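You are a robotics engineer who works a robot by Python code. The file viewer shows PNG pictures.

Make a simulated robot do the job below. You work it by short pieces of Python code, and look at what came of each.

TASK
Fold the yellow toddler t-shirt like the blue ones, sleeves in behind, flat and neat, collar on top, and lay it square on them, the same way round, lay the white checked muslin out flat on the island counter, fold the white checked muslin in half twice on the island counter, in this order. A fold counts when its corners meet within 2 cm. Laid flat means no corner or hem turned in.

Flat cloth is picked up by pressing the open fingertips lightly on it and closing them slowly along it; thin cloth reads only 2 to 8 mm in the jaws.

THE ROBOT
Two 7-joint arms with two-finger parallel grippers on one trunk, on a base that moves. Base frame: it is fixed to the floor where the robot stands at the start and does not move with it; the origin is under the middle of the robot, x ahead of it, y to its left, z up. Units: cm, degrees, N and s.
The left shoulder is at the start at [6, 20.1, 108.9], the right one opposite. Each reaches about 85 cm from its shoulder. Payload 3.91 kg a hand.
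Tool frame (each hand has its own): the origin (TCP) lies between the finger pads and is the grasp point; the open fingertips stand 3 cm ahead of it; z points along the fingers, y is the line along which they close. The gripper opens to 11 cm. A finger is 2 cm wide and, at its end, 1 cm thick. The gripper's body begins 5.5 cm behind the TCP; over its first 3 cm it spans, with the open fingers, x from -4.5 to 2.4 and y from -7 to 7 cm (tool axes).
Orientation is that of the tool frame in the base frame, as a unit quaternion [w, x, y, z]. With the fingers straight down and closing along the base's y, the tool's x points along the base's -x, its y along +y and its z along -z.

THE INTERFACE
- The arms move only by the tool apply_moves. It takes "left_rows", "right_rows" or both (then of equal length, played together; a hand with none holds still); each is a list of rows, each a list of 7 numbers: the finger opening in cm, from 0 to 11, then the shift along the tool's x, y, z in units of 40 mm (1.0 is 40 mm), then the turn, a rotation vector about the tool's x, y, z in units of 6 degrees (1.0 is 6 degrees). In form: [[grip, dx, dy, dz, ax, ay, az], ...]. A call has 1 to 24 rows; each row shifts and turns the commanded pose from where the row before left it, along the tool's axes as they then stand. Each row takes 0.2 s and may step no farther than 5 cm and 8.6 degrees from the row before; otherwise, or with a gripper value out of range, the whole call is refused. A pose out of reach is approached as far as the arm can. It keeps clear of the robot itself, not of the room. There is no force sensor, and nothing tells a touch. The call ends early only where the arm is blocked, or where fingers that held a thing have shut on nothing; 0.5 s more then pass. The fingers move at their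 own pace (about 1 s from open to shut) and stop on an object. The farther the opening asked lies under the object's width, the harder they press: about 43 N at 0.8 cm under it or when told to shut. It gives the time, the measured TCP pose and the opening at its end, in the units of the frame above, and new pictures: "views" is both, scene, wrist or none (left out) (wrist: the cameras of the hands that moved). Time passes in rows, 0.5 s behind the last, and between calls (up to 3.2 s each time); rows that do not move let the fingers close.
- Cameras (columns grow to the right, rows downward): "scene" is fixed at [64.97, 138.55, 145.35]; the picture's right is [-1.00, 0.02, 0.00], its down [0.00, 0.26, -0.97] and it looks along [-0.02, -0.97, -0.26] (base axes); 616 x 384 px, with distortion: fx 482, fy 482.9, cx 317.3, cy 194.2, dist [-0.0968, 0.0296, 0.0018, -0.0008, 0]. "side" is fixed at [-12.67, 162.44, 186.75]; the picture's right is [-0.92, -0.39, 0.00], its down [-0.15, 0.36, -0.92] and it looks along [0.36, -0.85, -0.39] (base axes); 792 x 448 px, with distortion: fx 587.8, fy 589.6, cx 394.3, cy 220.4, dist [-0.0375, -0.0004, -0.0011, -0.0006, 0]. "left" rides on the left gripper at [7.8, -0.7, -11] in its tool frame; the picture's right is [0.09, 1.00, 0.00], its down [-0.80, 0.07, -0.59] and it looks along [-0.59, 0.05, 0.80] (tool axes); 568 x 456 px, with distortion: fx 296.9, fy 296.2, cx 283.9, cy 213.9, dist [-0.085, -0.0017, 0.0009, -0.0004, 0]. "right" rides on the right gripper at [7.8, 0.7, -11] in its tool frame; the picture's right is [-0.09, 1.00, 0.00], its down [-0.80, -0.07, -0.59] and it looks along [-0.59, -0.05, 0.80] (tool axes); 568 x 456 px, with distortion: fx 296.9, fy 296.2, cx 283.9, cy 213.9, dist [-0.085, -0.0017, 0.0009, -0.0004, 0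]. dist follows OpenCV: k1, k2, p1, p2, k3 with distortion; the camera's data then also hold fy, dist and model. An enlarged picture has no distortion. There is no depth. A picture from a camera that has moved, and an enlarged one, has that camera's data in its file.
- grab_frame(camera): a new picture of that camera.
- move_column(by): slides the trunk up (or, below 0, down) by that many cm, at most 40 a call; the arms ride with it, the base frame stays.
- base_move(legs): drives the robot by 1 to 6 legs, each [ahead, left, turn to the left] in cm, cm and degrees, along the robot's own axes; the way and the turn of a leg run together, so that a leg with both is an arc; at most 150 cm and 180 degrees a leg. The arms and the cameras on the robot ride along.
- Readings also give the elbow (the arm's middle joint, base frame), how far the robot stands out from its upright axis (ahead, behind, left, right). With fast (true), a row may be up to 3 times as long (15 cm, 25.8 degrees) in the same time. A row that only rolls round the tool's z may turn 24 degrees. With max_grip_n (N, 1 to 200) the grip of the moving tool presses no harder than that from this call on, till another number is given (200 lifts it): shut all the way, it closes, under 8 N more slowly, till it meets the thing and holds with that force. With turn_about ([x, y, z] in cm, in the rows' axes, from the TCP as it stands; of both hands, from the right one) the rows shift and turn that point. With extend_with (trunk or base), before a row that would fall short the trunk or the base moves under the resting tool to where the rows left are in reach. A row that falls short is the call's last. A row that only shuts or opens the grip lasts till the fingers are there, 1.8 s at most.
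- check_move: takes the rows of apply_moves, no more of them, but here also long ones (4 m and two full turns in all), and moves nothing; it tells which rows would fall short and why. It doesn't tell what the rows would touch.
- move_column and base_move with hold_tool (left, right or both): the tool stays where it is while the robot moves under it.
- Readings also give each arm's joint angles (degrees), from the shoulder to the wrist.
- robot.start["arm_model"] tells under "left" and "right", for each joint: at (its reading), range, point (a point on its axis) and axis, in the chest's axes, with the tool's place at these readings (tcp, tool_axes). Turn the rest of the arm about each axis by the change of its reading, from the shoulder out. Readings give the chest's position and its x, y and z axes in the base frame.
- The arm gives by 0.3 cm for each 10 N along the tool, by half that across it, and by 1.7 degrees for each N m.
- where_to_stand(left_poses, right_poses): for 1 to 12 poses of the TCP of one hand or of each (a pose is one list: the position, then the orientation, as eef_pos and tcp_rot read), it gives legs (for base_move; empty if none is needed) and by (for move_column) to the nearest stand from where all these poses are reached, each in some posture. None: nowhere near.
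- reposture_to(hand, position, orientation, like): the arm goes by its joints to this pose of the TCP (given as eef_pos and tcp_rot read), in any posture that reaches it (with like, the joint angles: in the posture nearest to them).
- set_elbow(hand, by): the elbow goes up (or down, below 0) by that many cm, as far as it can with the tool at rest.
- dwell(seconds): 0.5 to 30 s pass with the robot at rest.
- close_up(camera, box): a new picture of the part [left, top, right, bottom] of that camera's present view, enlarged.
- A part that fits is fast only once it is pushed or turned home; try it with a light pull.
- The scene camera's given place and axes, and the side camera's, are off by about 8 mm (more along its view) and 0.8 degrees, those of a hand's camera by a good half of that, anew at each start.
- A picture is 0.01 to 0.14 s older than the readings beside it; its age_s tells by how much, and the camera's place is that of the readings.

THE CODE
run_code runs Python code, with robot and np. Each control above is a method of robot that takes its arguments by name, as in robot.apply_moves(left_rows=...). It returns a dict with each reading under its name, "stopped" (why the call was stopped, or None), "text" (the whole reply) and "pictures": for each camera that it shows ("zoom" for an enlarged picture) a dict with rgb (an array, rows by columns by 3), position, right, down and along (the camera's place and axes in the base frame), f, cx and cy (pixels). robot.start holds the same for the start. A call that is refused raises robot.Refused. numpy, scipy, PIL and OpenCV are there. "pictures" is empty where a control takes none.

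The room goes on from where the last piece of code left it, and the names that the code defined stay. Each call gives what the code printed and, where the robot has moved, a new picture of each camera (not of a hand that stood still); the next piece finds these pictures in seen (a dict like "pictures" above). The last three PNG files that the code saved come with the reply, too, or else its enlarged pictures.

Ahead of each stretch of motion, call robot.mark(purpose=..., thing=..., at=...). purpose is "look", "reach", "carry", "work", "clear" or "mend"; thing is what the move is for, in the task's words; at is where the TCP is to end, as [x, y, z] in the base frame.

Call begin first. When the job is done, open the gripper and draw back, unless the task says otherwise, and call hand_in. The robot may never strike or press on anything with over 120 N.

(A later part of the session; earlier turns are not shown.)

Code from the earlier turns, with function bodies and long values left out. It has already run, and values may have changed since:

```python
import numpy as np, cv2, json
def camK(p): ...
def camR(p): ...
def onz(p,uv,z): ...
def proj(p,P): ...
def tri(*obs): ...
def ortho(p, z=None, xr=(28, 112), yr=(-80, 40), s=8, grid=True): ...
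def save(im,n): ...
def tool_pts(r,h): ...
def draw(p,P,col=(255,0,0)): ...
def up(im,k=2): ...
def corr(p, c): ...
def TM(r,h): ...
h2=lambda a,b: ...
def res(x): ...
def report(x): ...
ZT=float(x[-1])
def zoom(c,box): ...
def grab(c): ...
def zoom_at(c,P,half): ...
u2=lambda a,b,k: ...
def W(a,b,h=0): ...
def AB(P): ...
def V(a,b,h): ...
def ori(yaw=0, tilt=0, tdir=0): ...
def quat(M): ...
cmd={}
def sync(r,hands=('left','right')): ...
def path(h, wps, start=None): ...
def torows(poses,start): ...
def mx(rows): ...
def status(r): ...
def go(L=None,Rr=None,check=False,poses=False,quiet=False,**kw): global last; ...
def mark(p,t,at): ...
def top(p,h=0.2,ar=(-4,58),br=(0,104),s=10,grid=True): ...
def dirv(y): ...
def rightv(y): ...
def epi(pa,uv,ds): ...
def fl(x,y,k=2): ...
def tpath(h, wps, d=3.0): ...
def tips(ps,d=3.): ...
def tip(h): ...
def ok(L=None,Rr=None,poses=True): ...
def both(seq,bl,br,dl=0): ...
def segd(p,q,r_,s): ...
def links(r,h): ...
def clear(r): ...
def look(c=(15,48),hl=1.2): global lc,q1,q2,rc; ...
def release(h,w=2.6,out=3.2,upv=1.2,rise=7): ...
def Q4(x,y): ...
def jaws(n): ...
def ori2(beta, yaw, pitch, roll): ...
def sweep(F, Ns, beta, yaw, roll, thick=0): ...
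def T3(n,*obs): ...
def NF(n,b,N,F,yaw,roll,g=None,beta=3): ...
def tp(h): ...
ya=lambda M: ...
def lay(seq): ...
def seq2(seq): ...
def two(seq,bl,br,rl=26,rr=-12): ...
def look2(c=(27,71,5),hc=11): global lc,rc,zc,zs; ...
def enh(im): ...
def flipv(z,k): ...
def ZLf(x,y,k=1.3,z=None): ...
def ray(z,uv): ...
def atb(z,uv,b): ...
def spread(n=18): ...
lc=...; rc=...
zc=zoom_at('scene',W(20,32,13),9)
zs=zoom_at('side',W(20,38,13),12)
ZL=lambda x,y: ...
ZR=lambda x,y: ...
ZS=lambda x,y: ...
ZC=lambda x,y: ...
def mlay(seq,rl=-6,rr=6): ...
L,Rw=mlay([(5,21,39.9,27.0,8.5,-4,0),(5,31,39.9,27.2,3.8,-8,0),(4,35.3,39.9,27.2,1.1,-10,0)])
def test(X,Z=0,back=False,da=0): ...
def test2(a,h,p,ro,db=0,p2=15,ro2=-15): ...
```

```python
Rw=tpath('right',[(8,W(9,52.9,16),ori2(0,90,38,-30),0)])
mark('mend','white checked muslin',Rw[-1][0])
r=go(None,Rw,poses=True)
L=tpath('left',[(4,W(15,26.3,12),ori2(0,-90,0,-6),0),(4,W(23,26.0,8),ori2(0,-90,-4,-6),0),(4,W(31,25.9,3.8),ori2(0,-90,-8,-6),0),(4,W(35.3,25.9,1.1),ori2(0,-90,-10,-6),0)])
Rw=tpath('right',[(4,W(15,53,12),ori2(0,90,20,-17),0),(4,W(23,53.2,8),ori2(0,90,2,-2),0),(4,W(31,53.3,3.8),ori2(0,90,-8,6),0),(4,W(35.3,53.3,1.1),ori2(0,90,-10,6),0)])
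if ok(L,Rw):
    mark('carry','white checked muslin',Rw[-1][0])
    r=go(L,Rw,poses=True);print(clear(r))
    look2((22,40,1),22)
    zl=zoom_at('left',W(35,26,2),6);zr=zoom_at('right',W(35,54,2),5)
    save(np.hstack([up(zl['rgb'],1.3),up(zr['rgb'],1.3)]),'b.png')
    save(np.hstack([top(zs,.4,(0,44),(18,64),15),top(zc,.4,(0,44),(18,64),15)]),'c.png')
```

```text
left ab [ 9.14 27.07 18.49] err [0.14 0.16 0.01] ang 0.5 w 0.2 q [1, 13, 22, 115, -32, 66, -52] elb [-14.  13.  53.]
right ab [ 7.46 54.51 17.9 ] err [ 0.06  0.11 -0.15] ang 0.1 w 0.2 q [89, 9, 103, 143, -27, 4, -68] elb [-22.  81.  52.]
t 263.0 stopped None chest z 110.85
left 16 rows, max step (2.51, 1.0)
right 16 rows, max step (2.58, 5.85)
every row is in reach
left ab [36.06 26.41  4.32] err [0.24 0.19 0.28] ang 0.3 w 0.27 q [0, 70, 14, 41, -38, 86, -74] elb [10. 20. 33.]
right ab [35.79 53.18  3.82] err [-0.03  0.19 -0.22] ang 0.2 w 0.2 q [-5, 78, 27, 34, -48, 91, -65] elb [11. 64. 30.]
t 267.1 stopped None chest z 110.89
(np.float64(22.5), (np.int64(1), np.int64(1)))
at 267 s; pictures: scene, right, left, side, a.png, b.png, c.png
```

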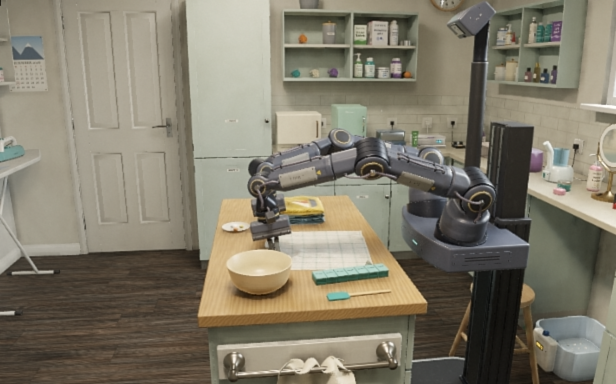

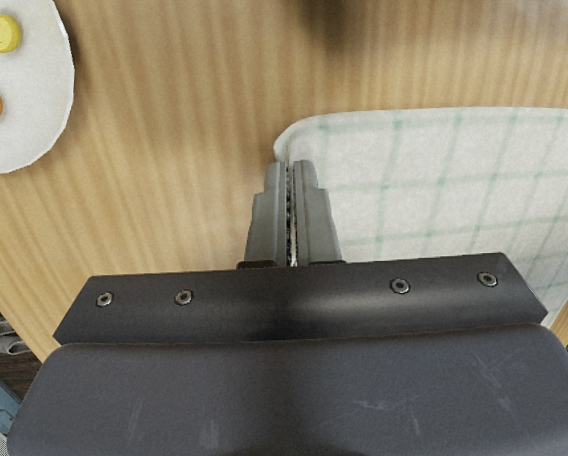

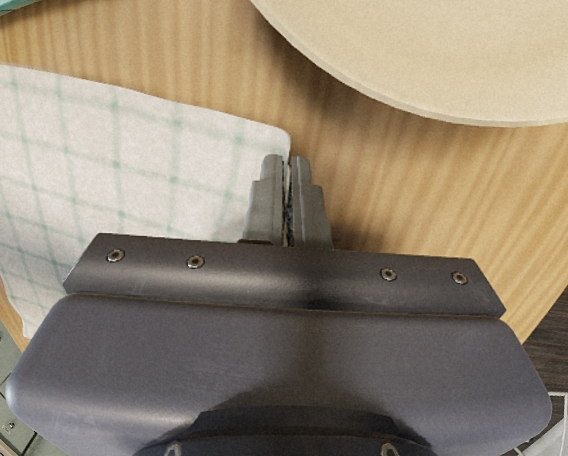

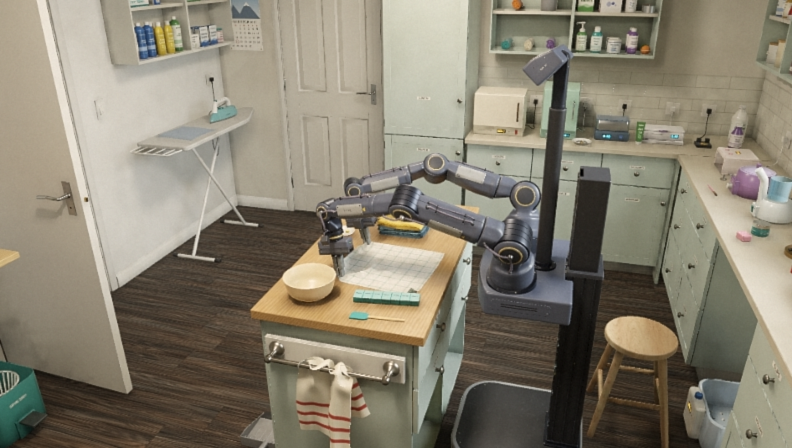

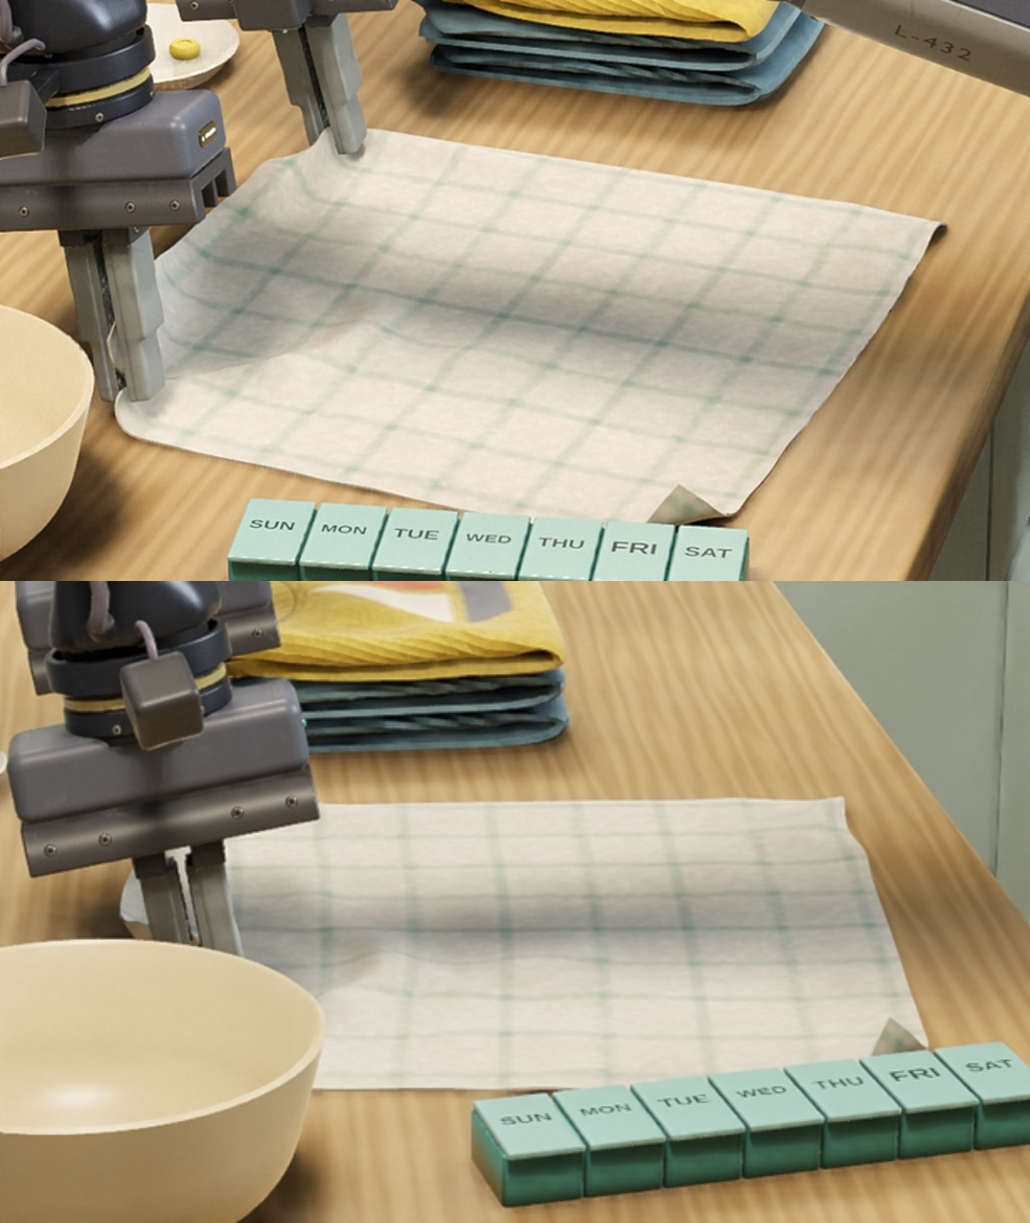

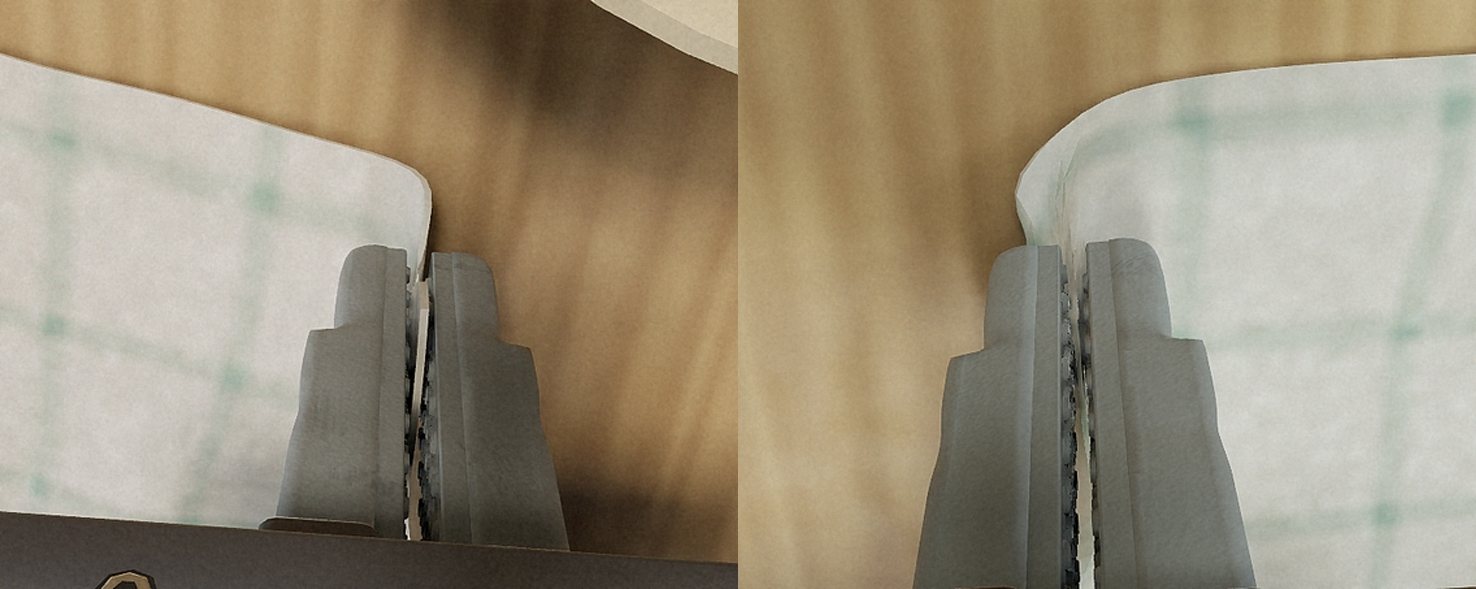

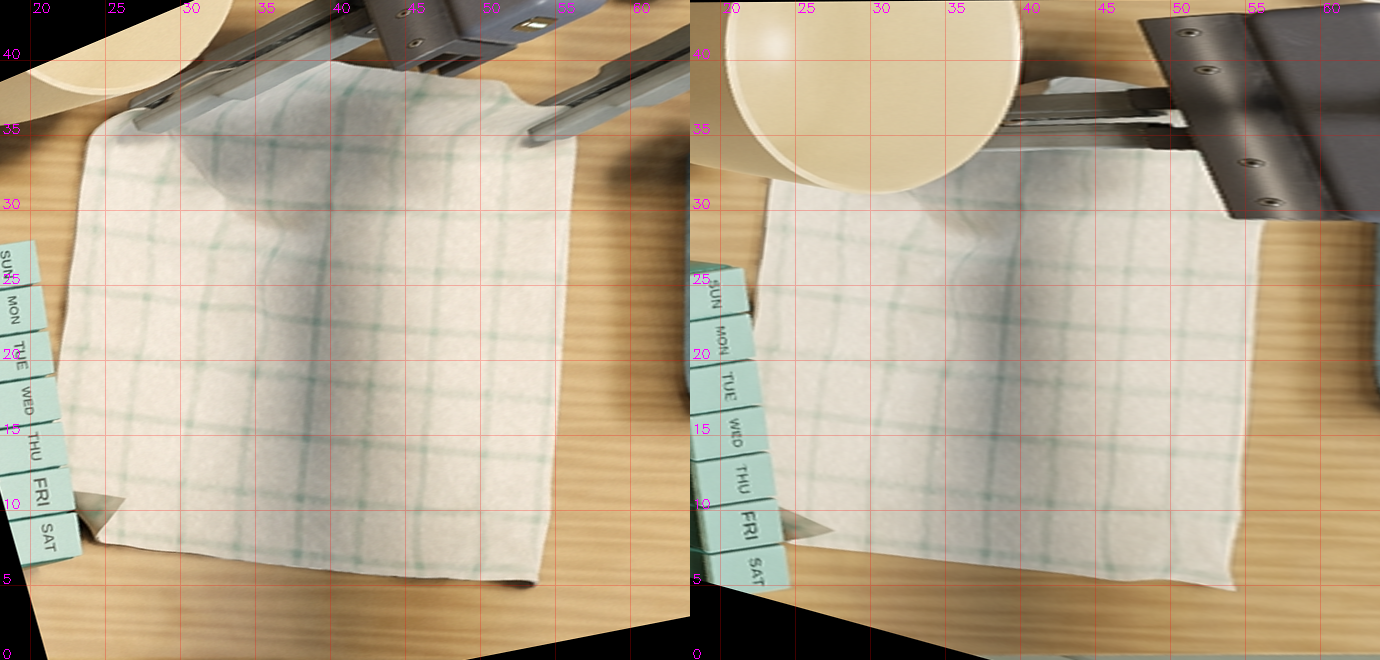

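```python
L=tpath('left',[(6,W(36.0,27.5,1.0),ori2(0,-90,-8,-6),0)])
Rw=tpath('right',[(3,W(36.9,54.2,2.8),ori2(0,90,-6,6),0),(3,W(38.4,55.0,2.9),ori2(0,90,-3,4),0)])
if ok(L,Rw):
    mark('work','white checked muslin',Rw[-1][0])
    r=go(L,Rw,poses=True)
    look2((22,40,1),22)
    zr=zoom_at('right',W(38.4,55.5,2.5),4);z2=zoom_at('side',W(38.4,55.5,2.5),5)
    save(np.hstack([up(z2['rgb'],1.3)[:581,200:900],up(zr['rgb'],1.3)[:581]]),'b.png')
    save(np.hstack([top(zs,.4,(0,44),(18,64),15),top(zc,.4,(0,44),(18,64),15)]),'c.png')
```

```text
left 6 rows, max step (0.41, 0.33)
right 6 rows, max step (1.07, 1.33)
every row is in reach
left ab [36.61 28.    4.1 ] err [0.2  0.19 0.15] ang 0.3 w 0.2 q [-1, 71, 14, 41, -38, 84, -72] elb [10. 21. 33.]
right ab [38.56 54.96  5.71] err [ 0.01  0.17 -0.18] ang 0.3 w 0.2 q [-4, 75, 27, 34, -48, 86, -67] elb [11. 66. 31.]
t 268.8 stopped None chest z 110.87
at 269 s; pictures: scene, right, left, side, a.png, b.png, c.png
```

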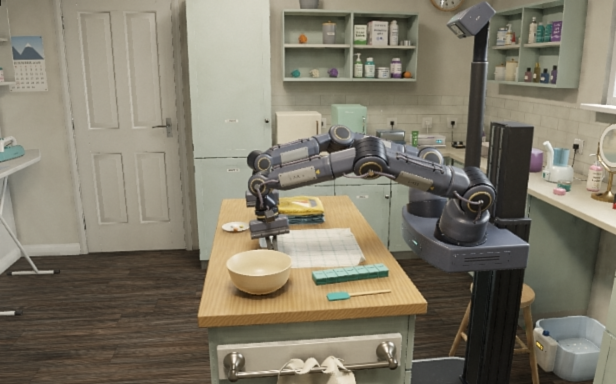

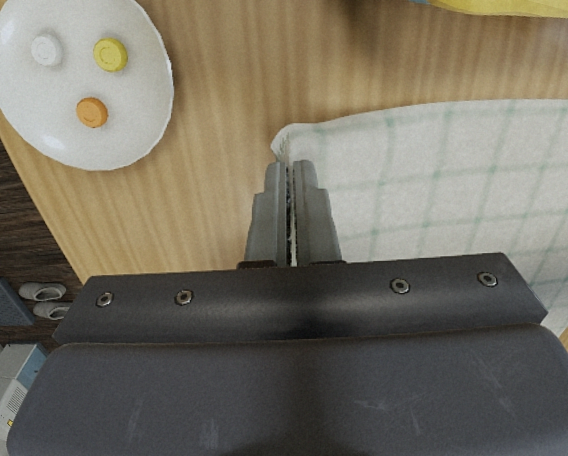

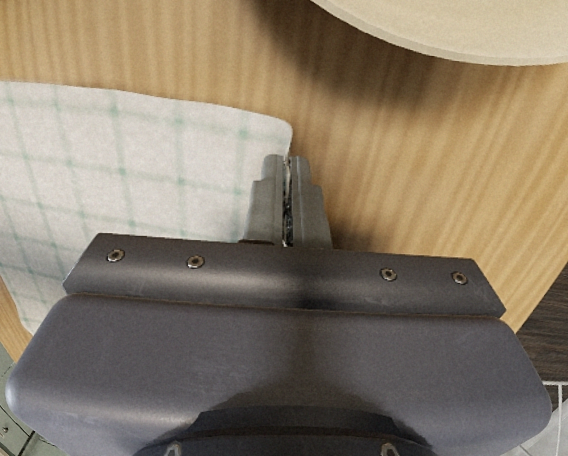

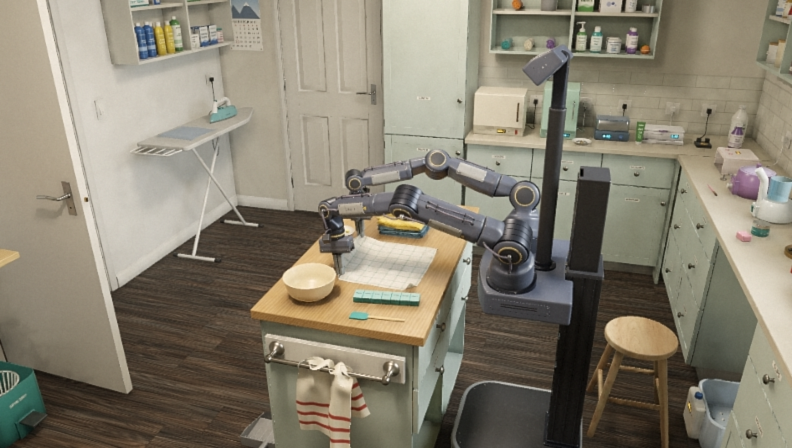

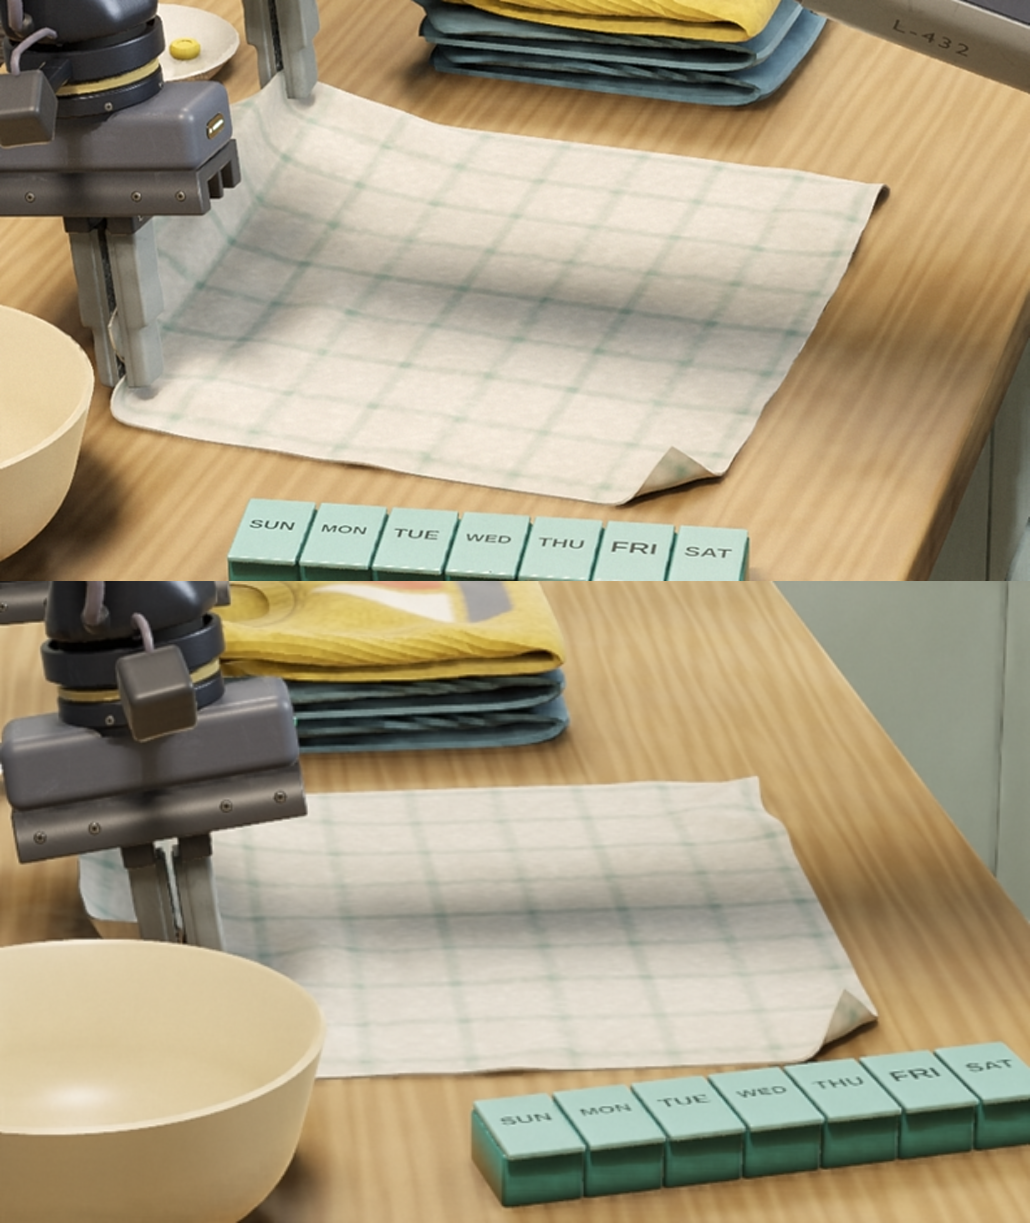

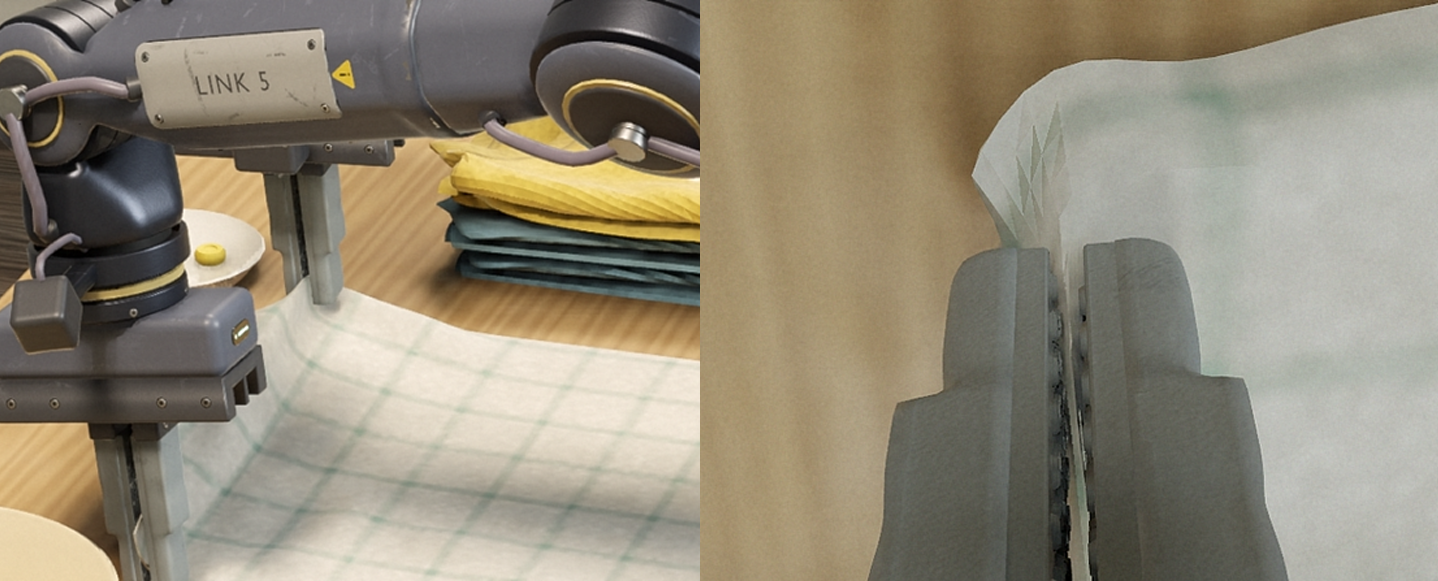

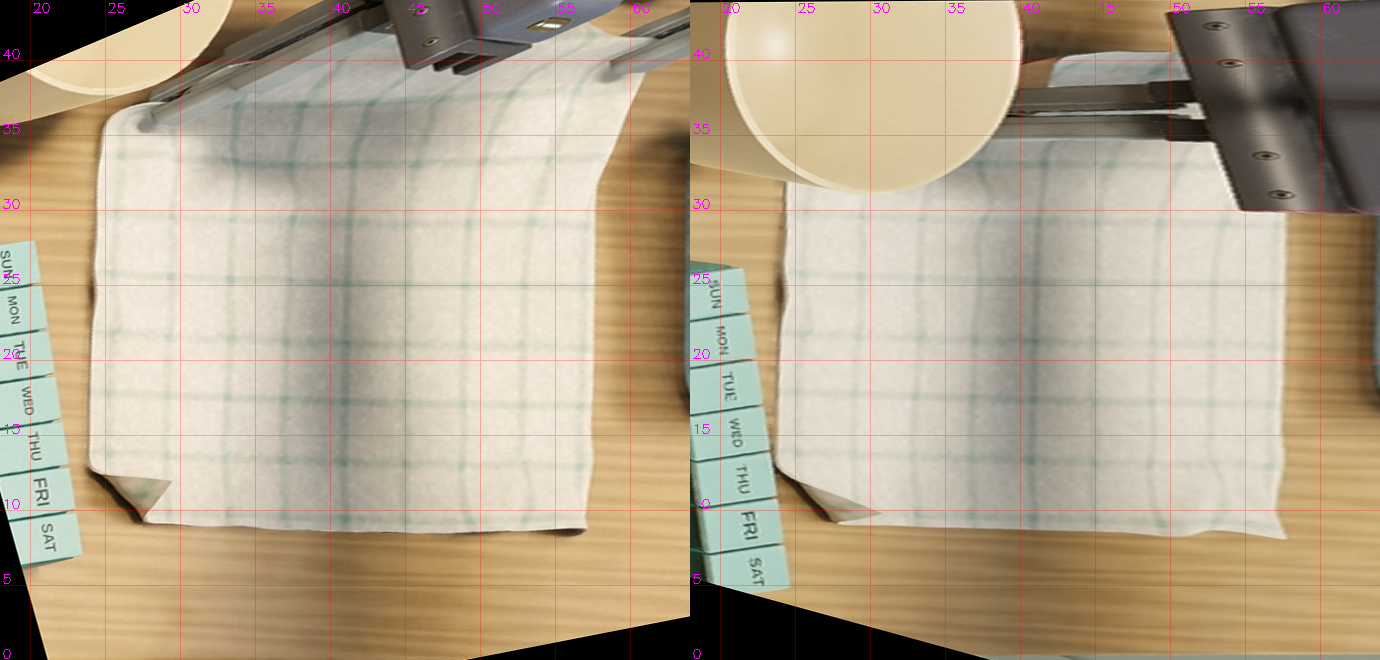

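```python
Mq=ori2(0,90,-3,2)
Rw=tpath('right',[(3,W(38.1,54.9,0.55),Mq,0)])
mark('work','white checked muslin',Rw[-1][0])
r=go(None,Rw,poses=True)
zr=zoom_at('right',W(38.4,55.5,1),4);A=up(zr['rgb'],1.3)
cmd['right'][2]=0.4
SMOOTH=False
Rw=tpath('right',[(7,W(39.8,56.3,0.6),Mq,3.4)])
SMOOTH=True
if ok(None,Rw):
    r=go(None,Rw,poses=True)
    zr=zoom_at('right',W(39.5,56,1),5);save(np.hstack([A,up(zr['rgb'],1.3)]),'b.png')
    look2((36,50,1),10)
```

```text
left ab [36.61 27.99  4.14] err [0.2  0.18 0.19] ang 0.4 w 0.2 q [-1, 71, 14, 41, -38, 84, -72] elb [10. 21. 33.]
right ab [38.29 55.04  3.5 ] err [ 0.04  0.24 -0.04] ang 0.3 w 0.2 q [-2, 76, 27, 37, -48, 82, -66] elb [11. 67. 30.]
t 270.0 stopped None chest z 110.89
right 7 rows, max step (0.31, 0.0)
every row is in reach
left ab [36.62 27.98  4.14] err [0.2  0.17 0.19] ang 0.4 w 0.2 q [-1, 71, 14, 41, -38, 84, -72] elb [10. 21. 33.]
right ab [39.91 56.33  3.53] err [-0.05  0.13 -0.06] ang 0.3 w 3.37 q [-2, 79, 27, 28, -48, 85, -71] elb [11. 66. 29.]
t 271.7 stopped None chest z 110.88
at 272 s; pictures: scene, right, side, b.png, a.png
```

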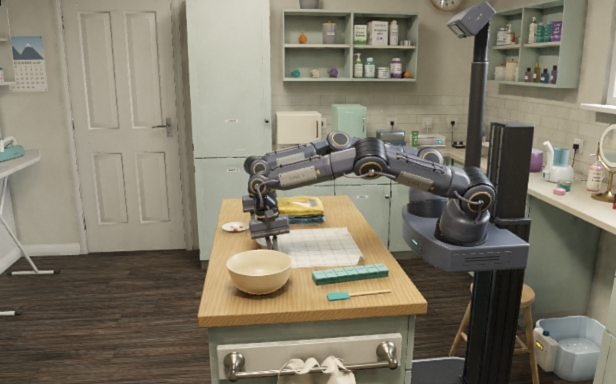

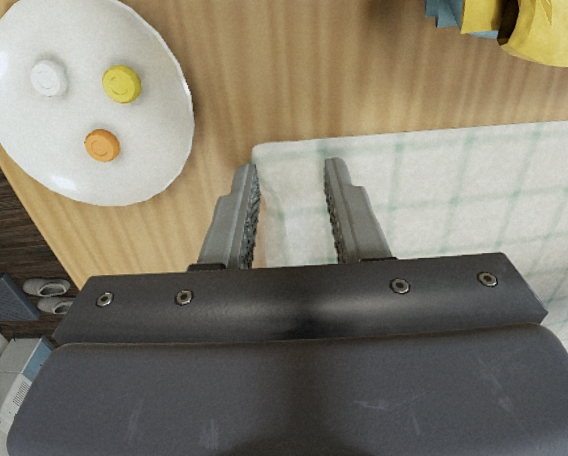

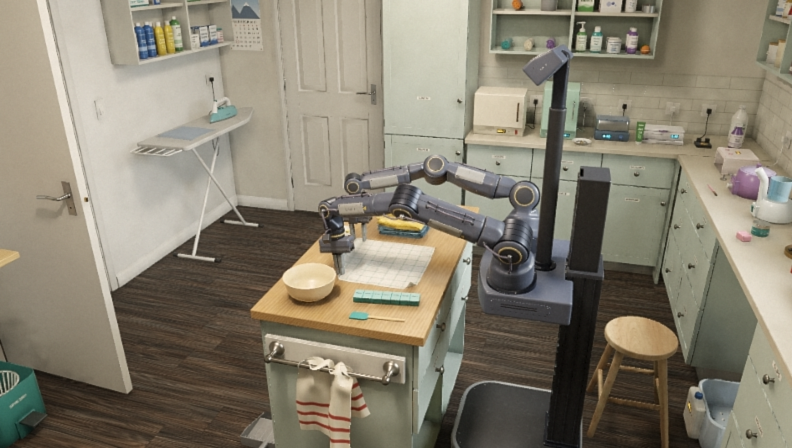

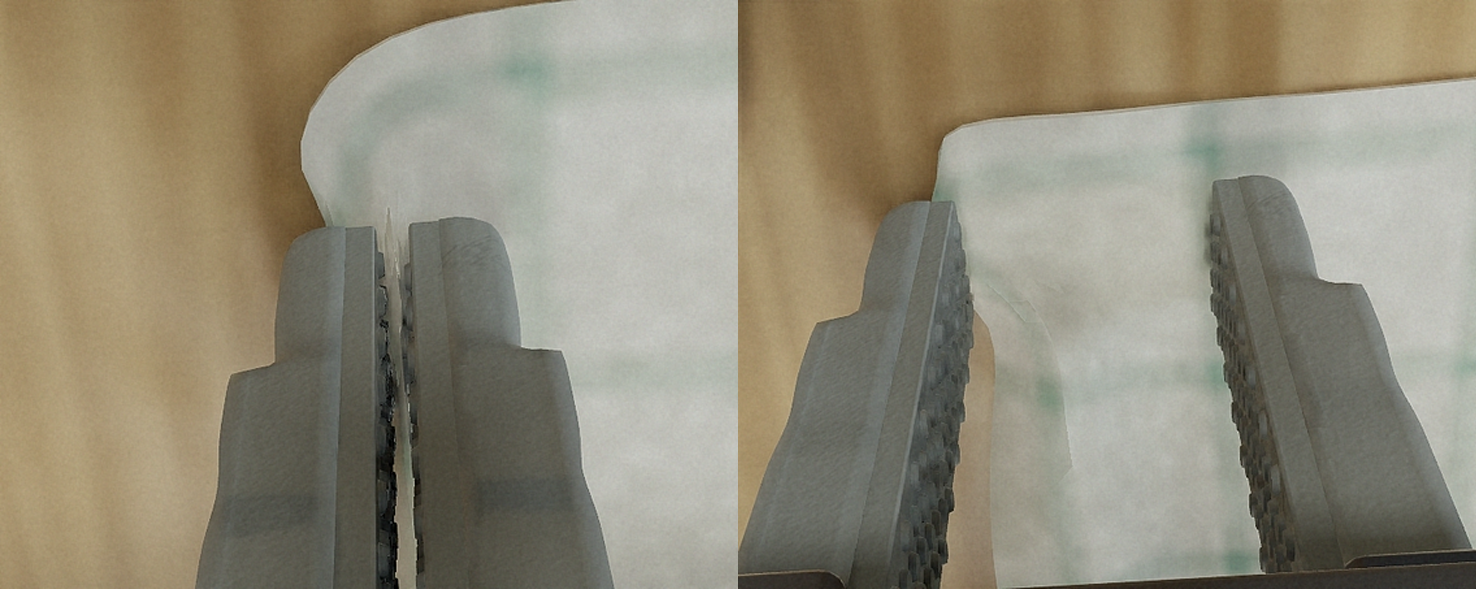

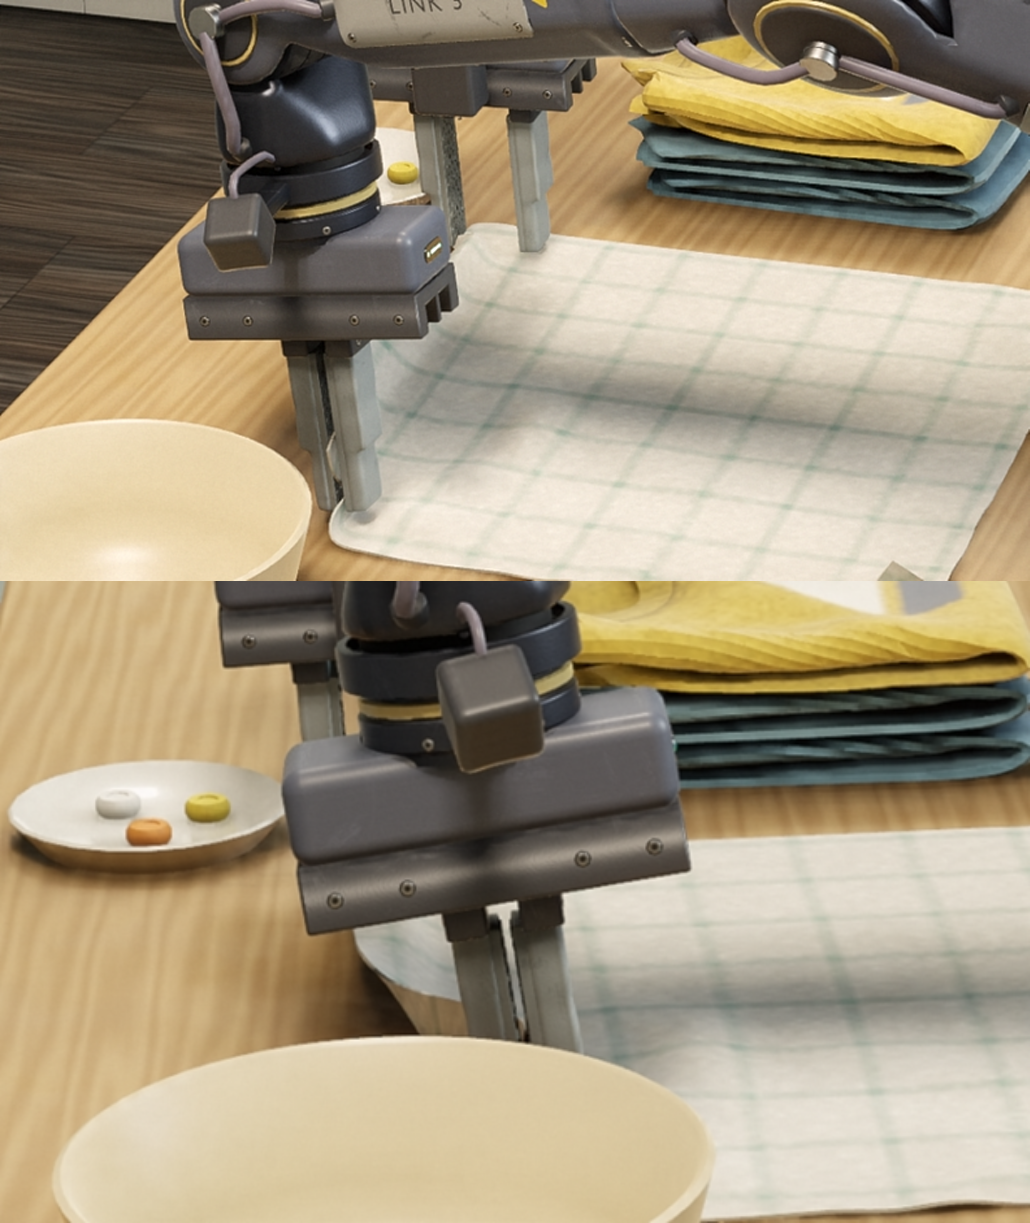

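```python
cmd['left'][2]=0.4
SMOOTH=False
L=tpath('left',[(3,W(37.0,27.3,1.5),ori2(0,-90,-6,-3),2.2),(2,W(38.6,27.0,1.6),ori2(0,-90,-3,0),2.2),(2,W(40.4,26.7,1.0),ori2(0,-90,0,0),2.2),(2,W(41.0,26.5,0.32),None,2.2),(1,None,None,2.2),(3,W(40,26.5,6),ori2(0,-90,3,0),2.6)])
Rw=tpath('right',[(3,W(40.4,56.7,0.6),None,3.4),(4,W(39.6,56.3,5),ori2(0,90,0,0),3.4)])
SMOOTH=True
if ok(L,Rw):
    mark('clear','white checked muslin',L[-1][0])
    r=go(L,Rw,poses=True)
    look2((24,40,1),24)
    zl=zoom_at('left',W(39,26,1),6);zr=zoom_at('right',W(40,56,1),6)
    save(np.hstack([up(zl['rgb'],1.3),up(zr['rgb'],1.3)]),'b.png')
    save(np.hstack([top(zs,.4,(2,46),(18,64),15),top(zc,.4,(2,46),(18,64),15)]),'c.png')
```

```text
left 13 rows, max step (1.93, 2.12)
right 13 rows, max step (1.13, 0.9)
every row is in reach
left ab [40.07 26.61  9.14] err [0.23 0.11 0.15] ang 0.4 w 2.62 q [2, 65, 19, 42, -38, 77, -75] elb [ 9. 18. 35.]
right ab [39.61 56.48  7.8 ] err [ 0.01  0.18 -0.2 ] ang 0.3 w 3.4 q [-1, 72, 30, 36, -49, 84, -68] elb [10. 68. 32.]
t 274.8 stopped None chest z 110.88
at 275 s; pictures: scene, right, left, side, a.png, b.png, c.png
```

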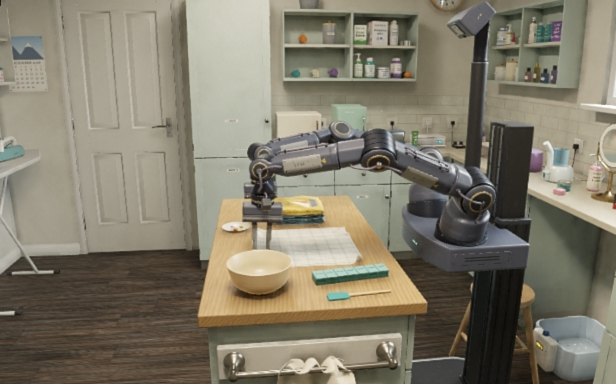

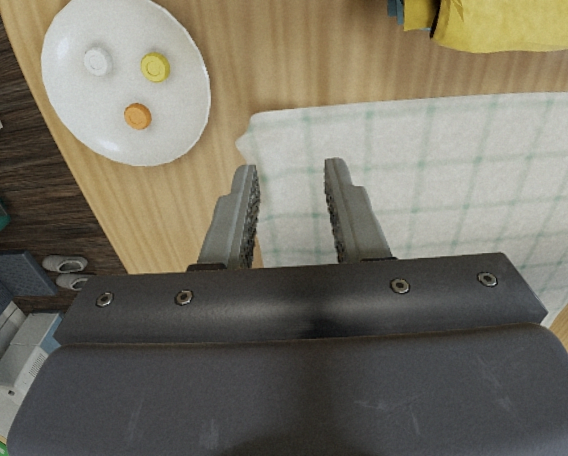

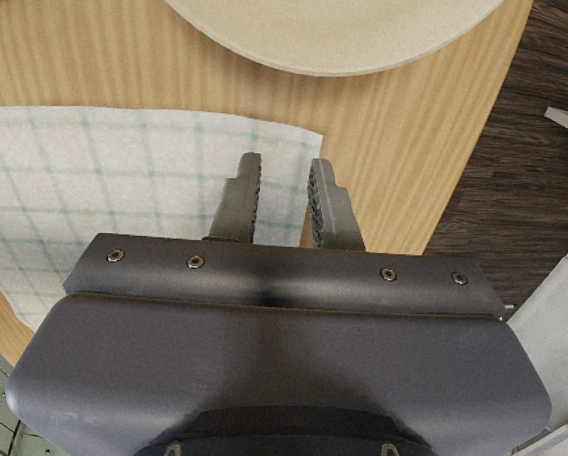

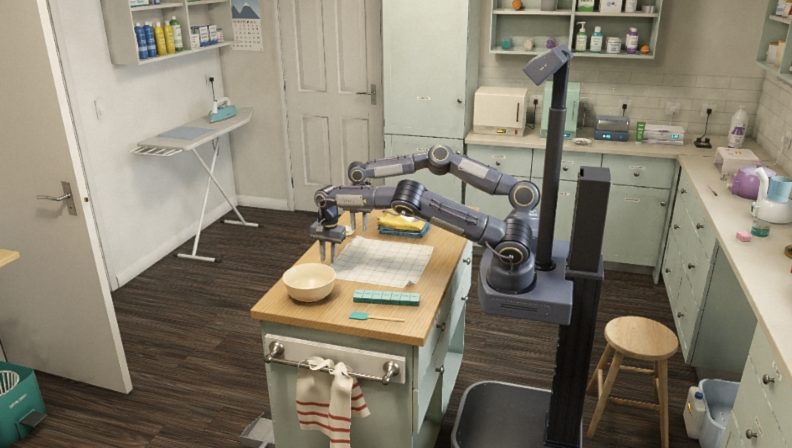

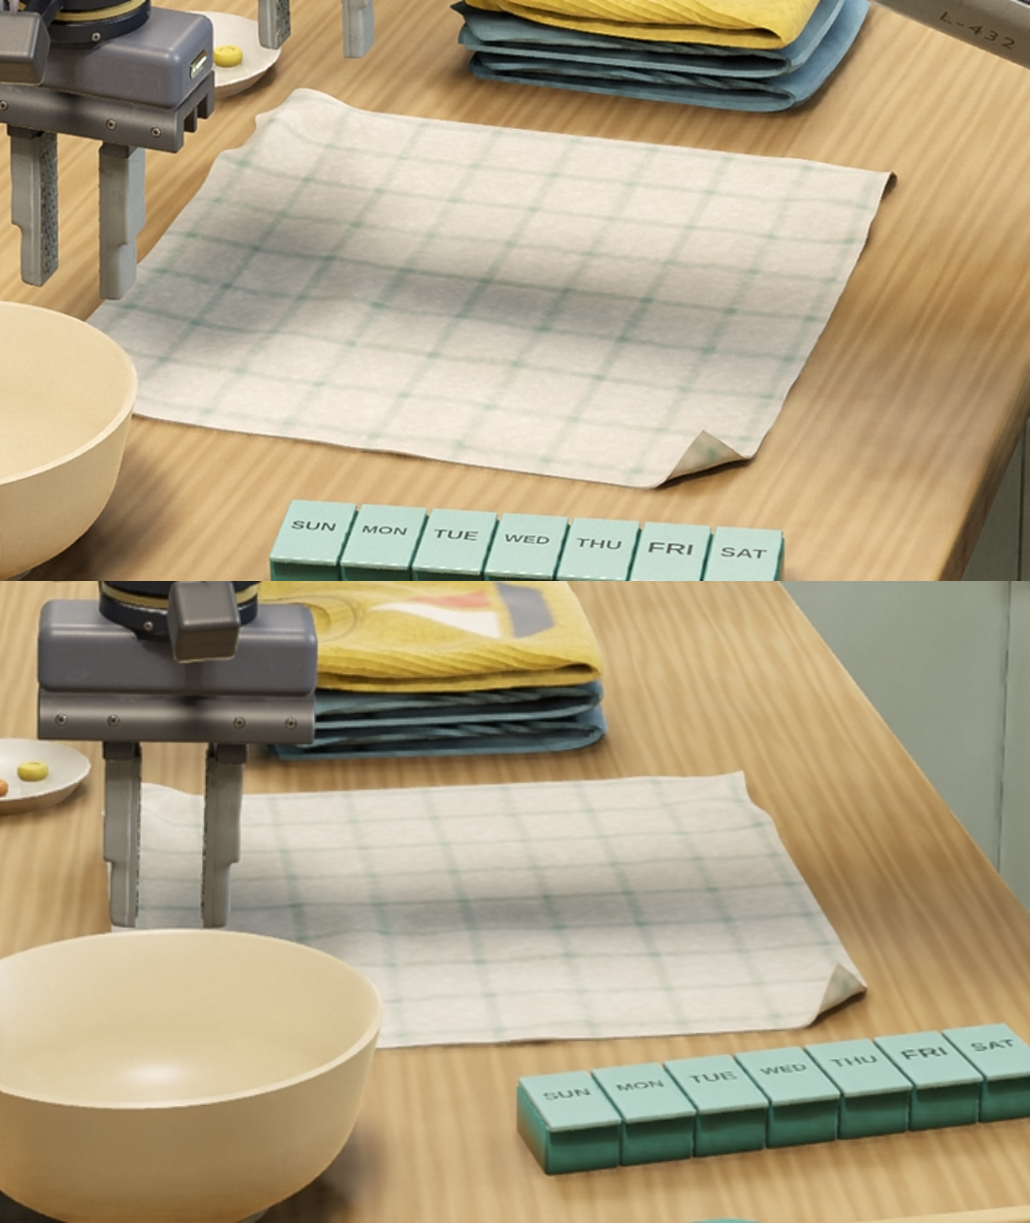

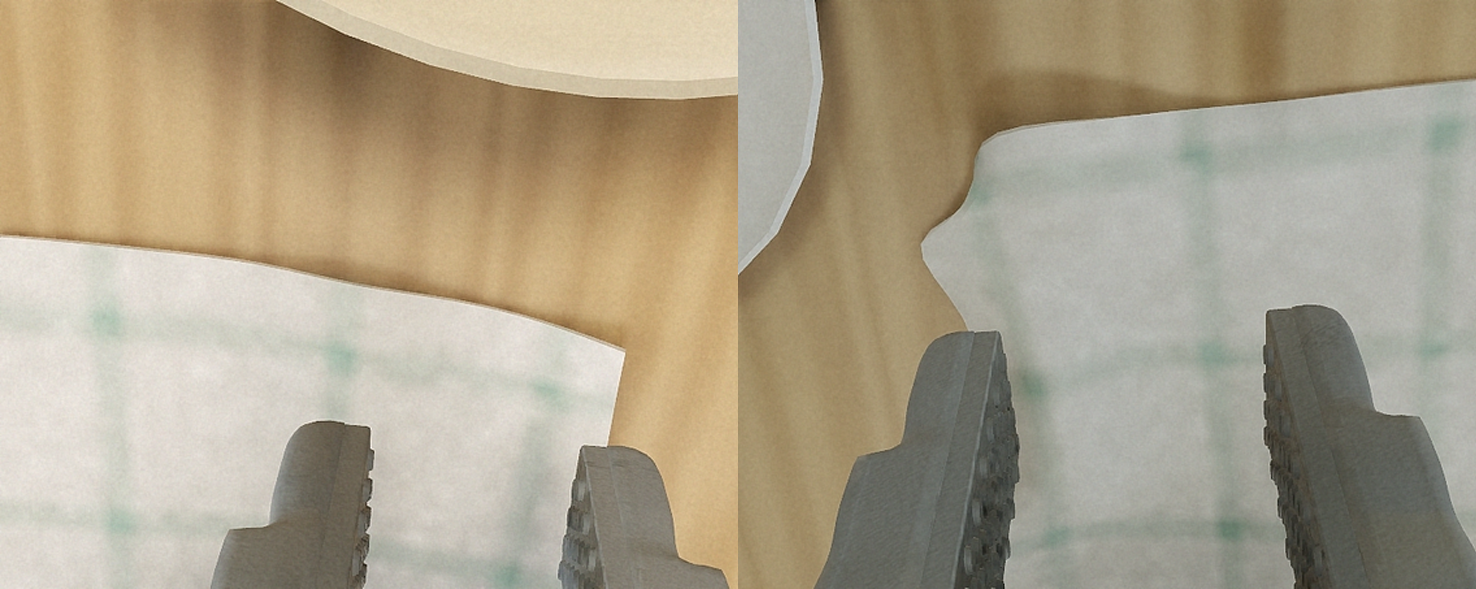

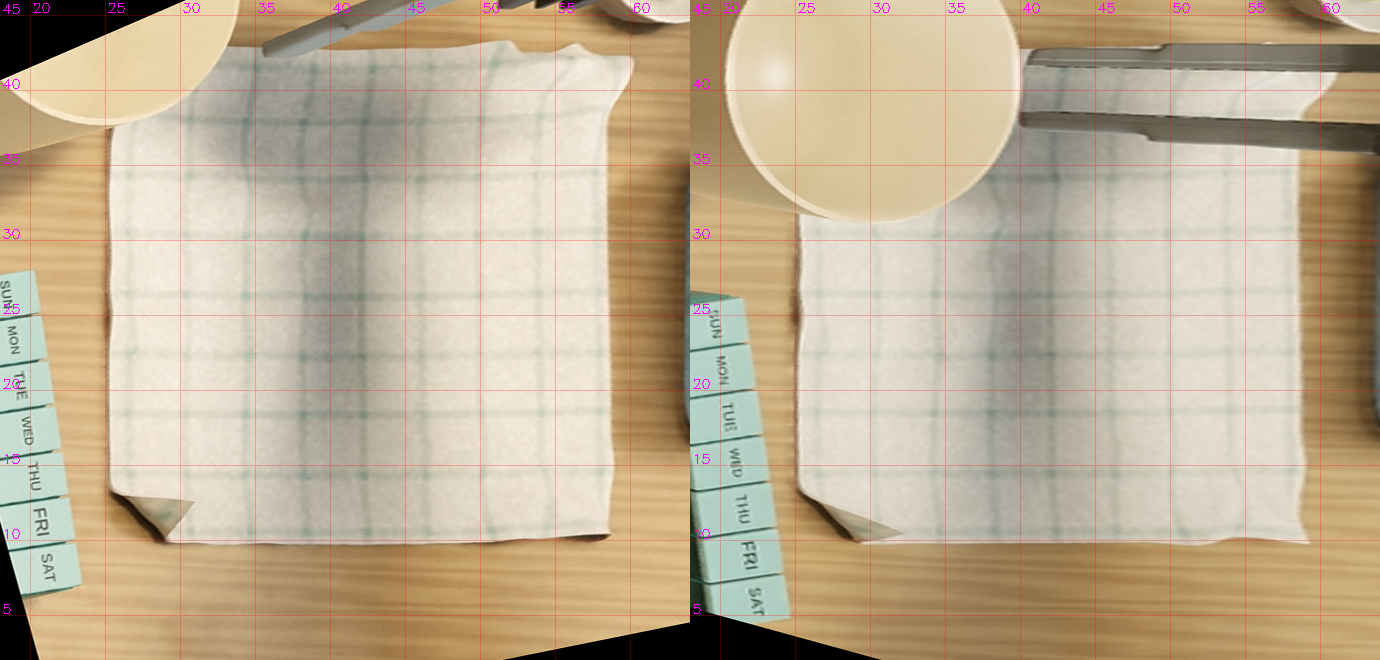

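```python
zr=zoom_at('right',W(41.5,57,1),3.2);z1=zoom_at('side',W(41.5,57,1),4);z2=zoom_at('side',W(11.5,27,1),4);z3=zoom_at('scene',W(11.5,27,1),4)
save(up(zr['rgb'],1.8),'b.png')
def crop(z,k,w=260,h=170):
    H_,W_=z['rgb'].shape[:2];x0=W_//2-w//2;y0=H_//2-h//2;return up(z['rgb'][y0:y0+h,x0:x0+w].copy(),k),(x0,y0)
c1,o1=crop(z1,3.5);c2,o2=crop(z2,3.5);c3,o3=crop(z3,3.5)
save(enh(c1),'a.png');save(np.vstack([c2,c3]),'c.png');print(o1,o2,o3)
```

```text
(266, 138) (266, 138) (178, 107)
at 275 s; pictures: b.png, a.png, c.png
```

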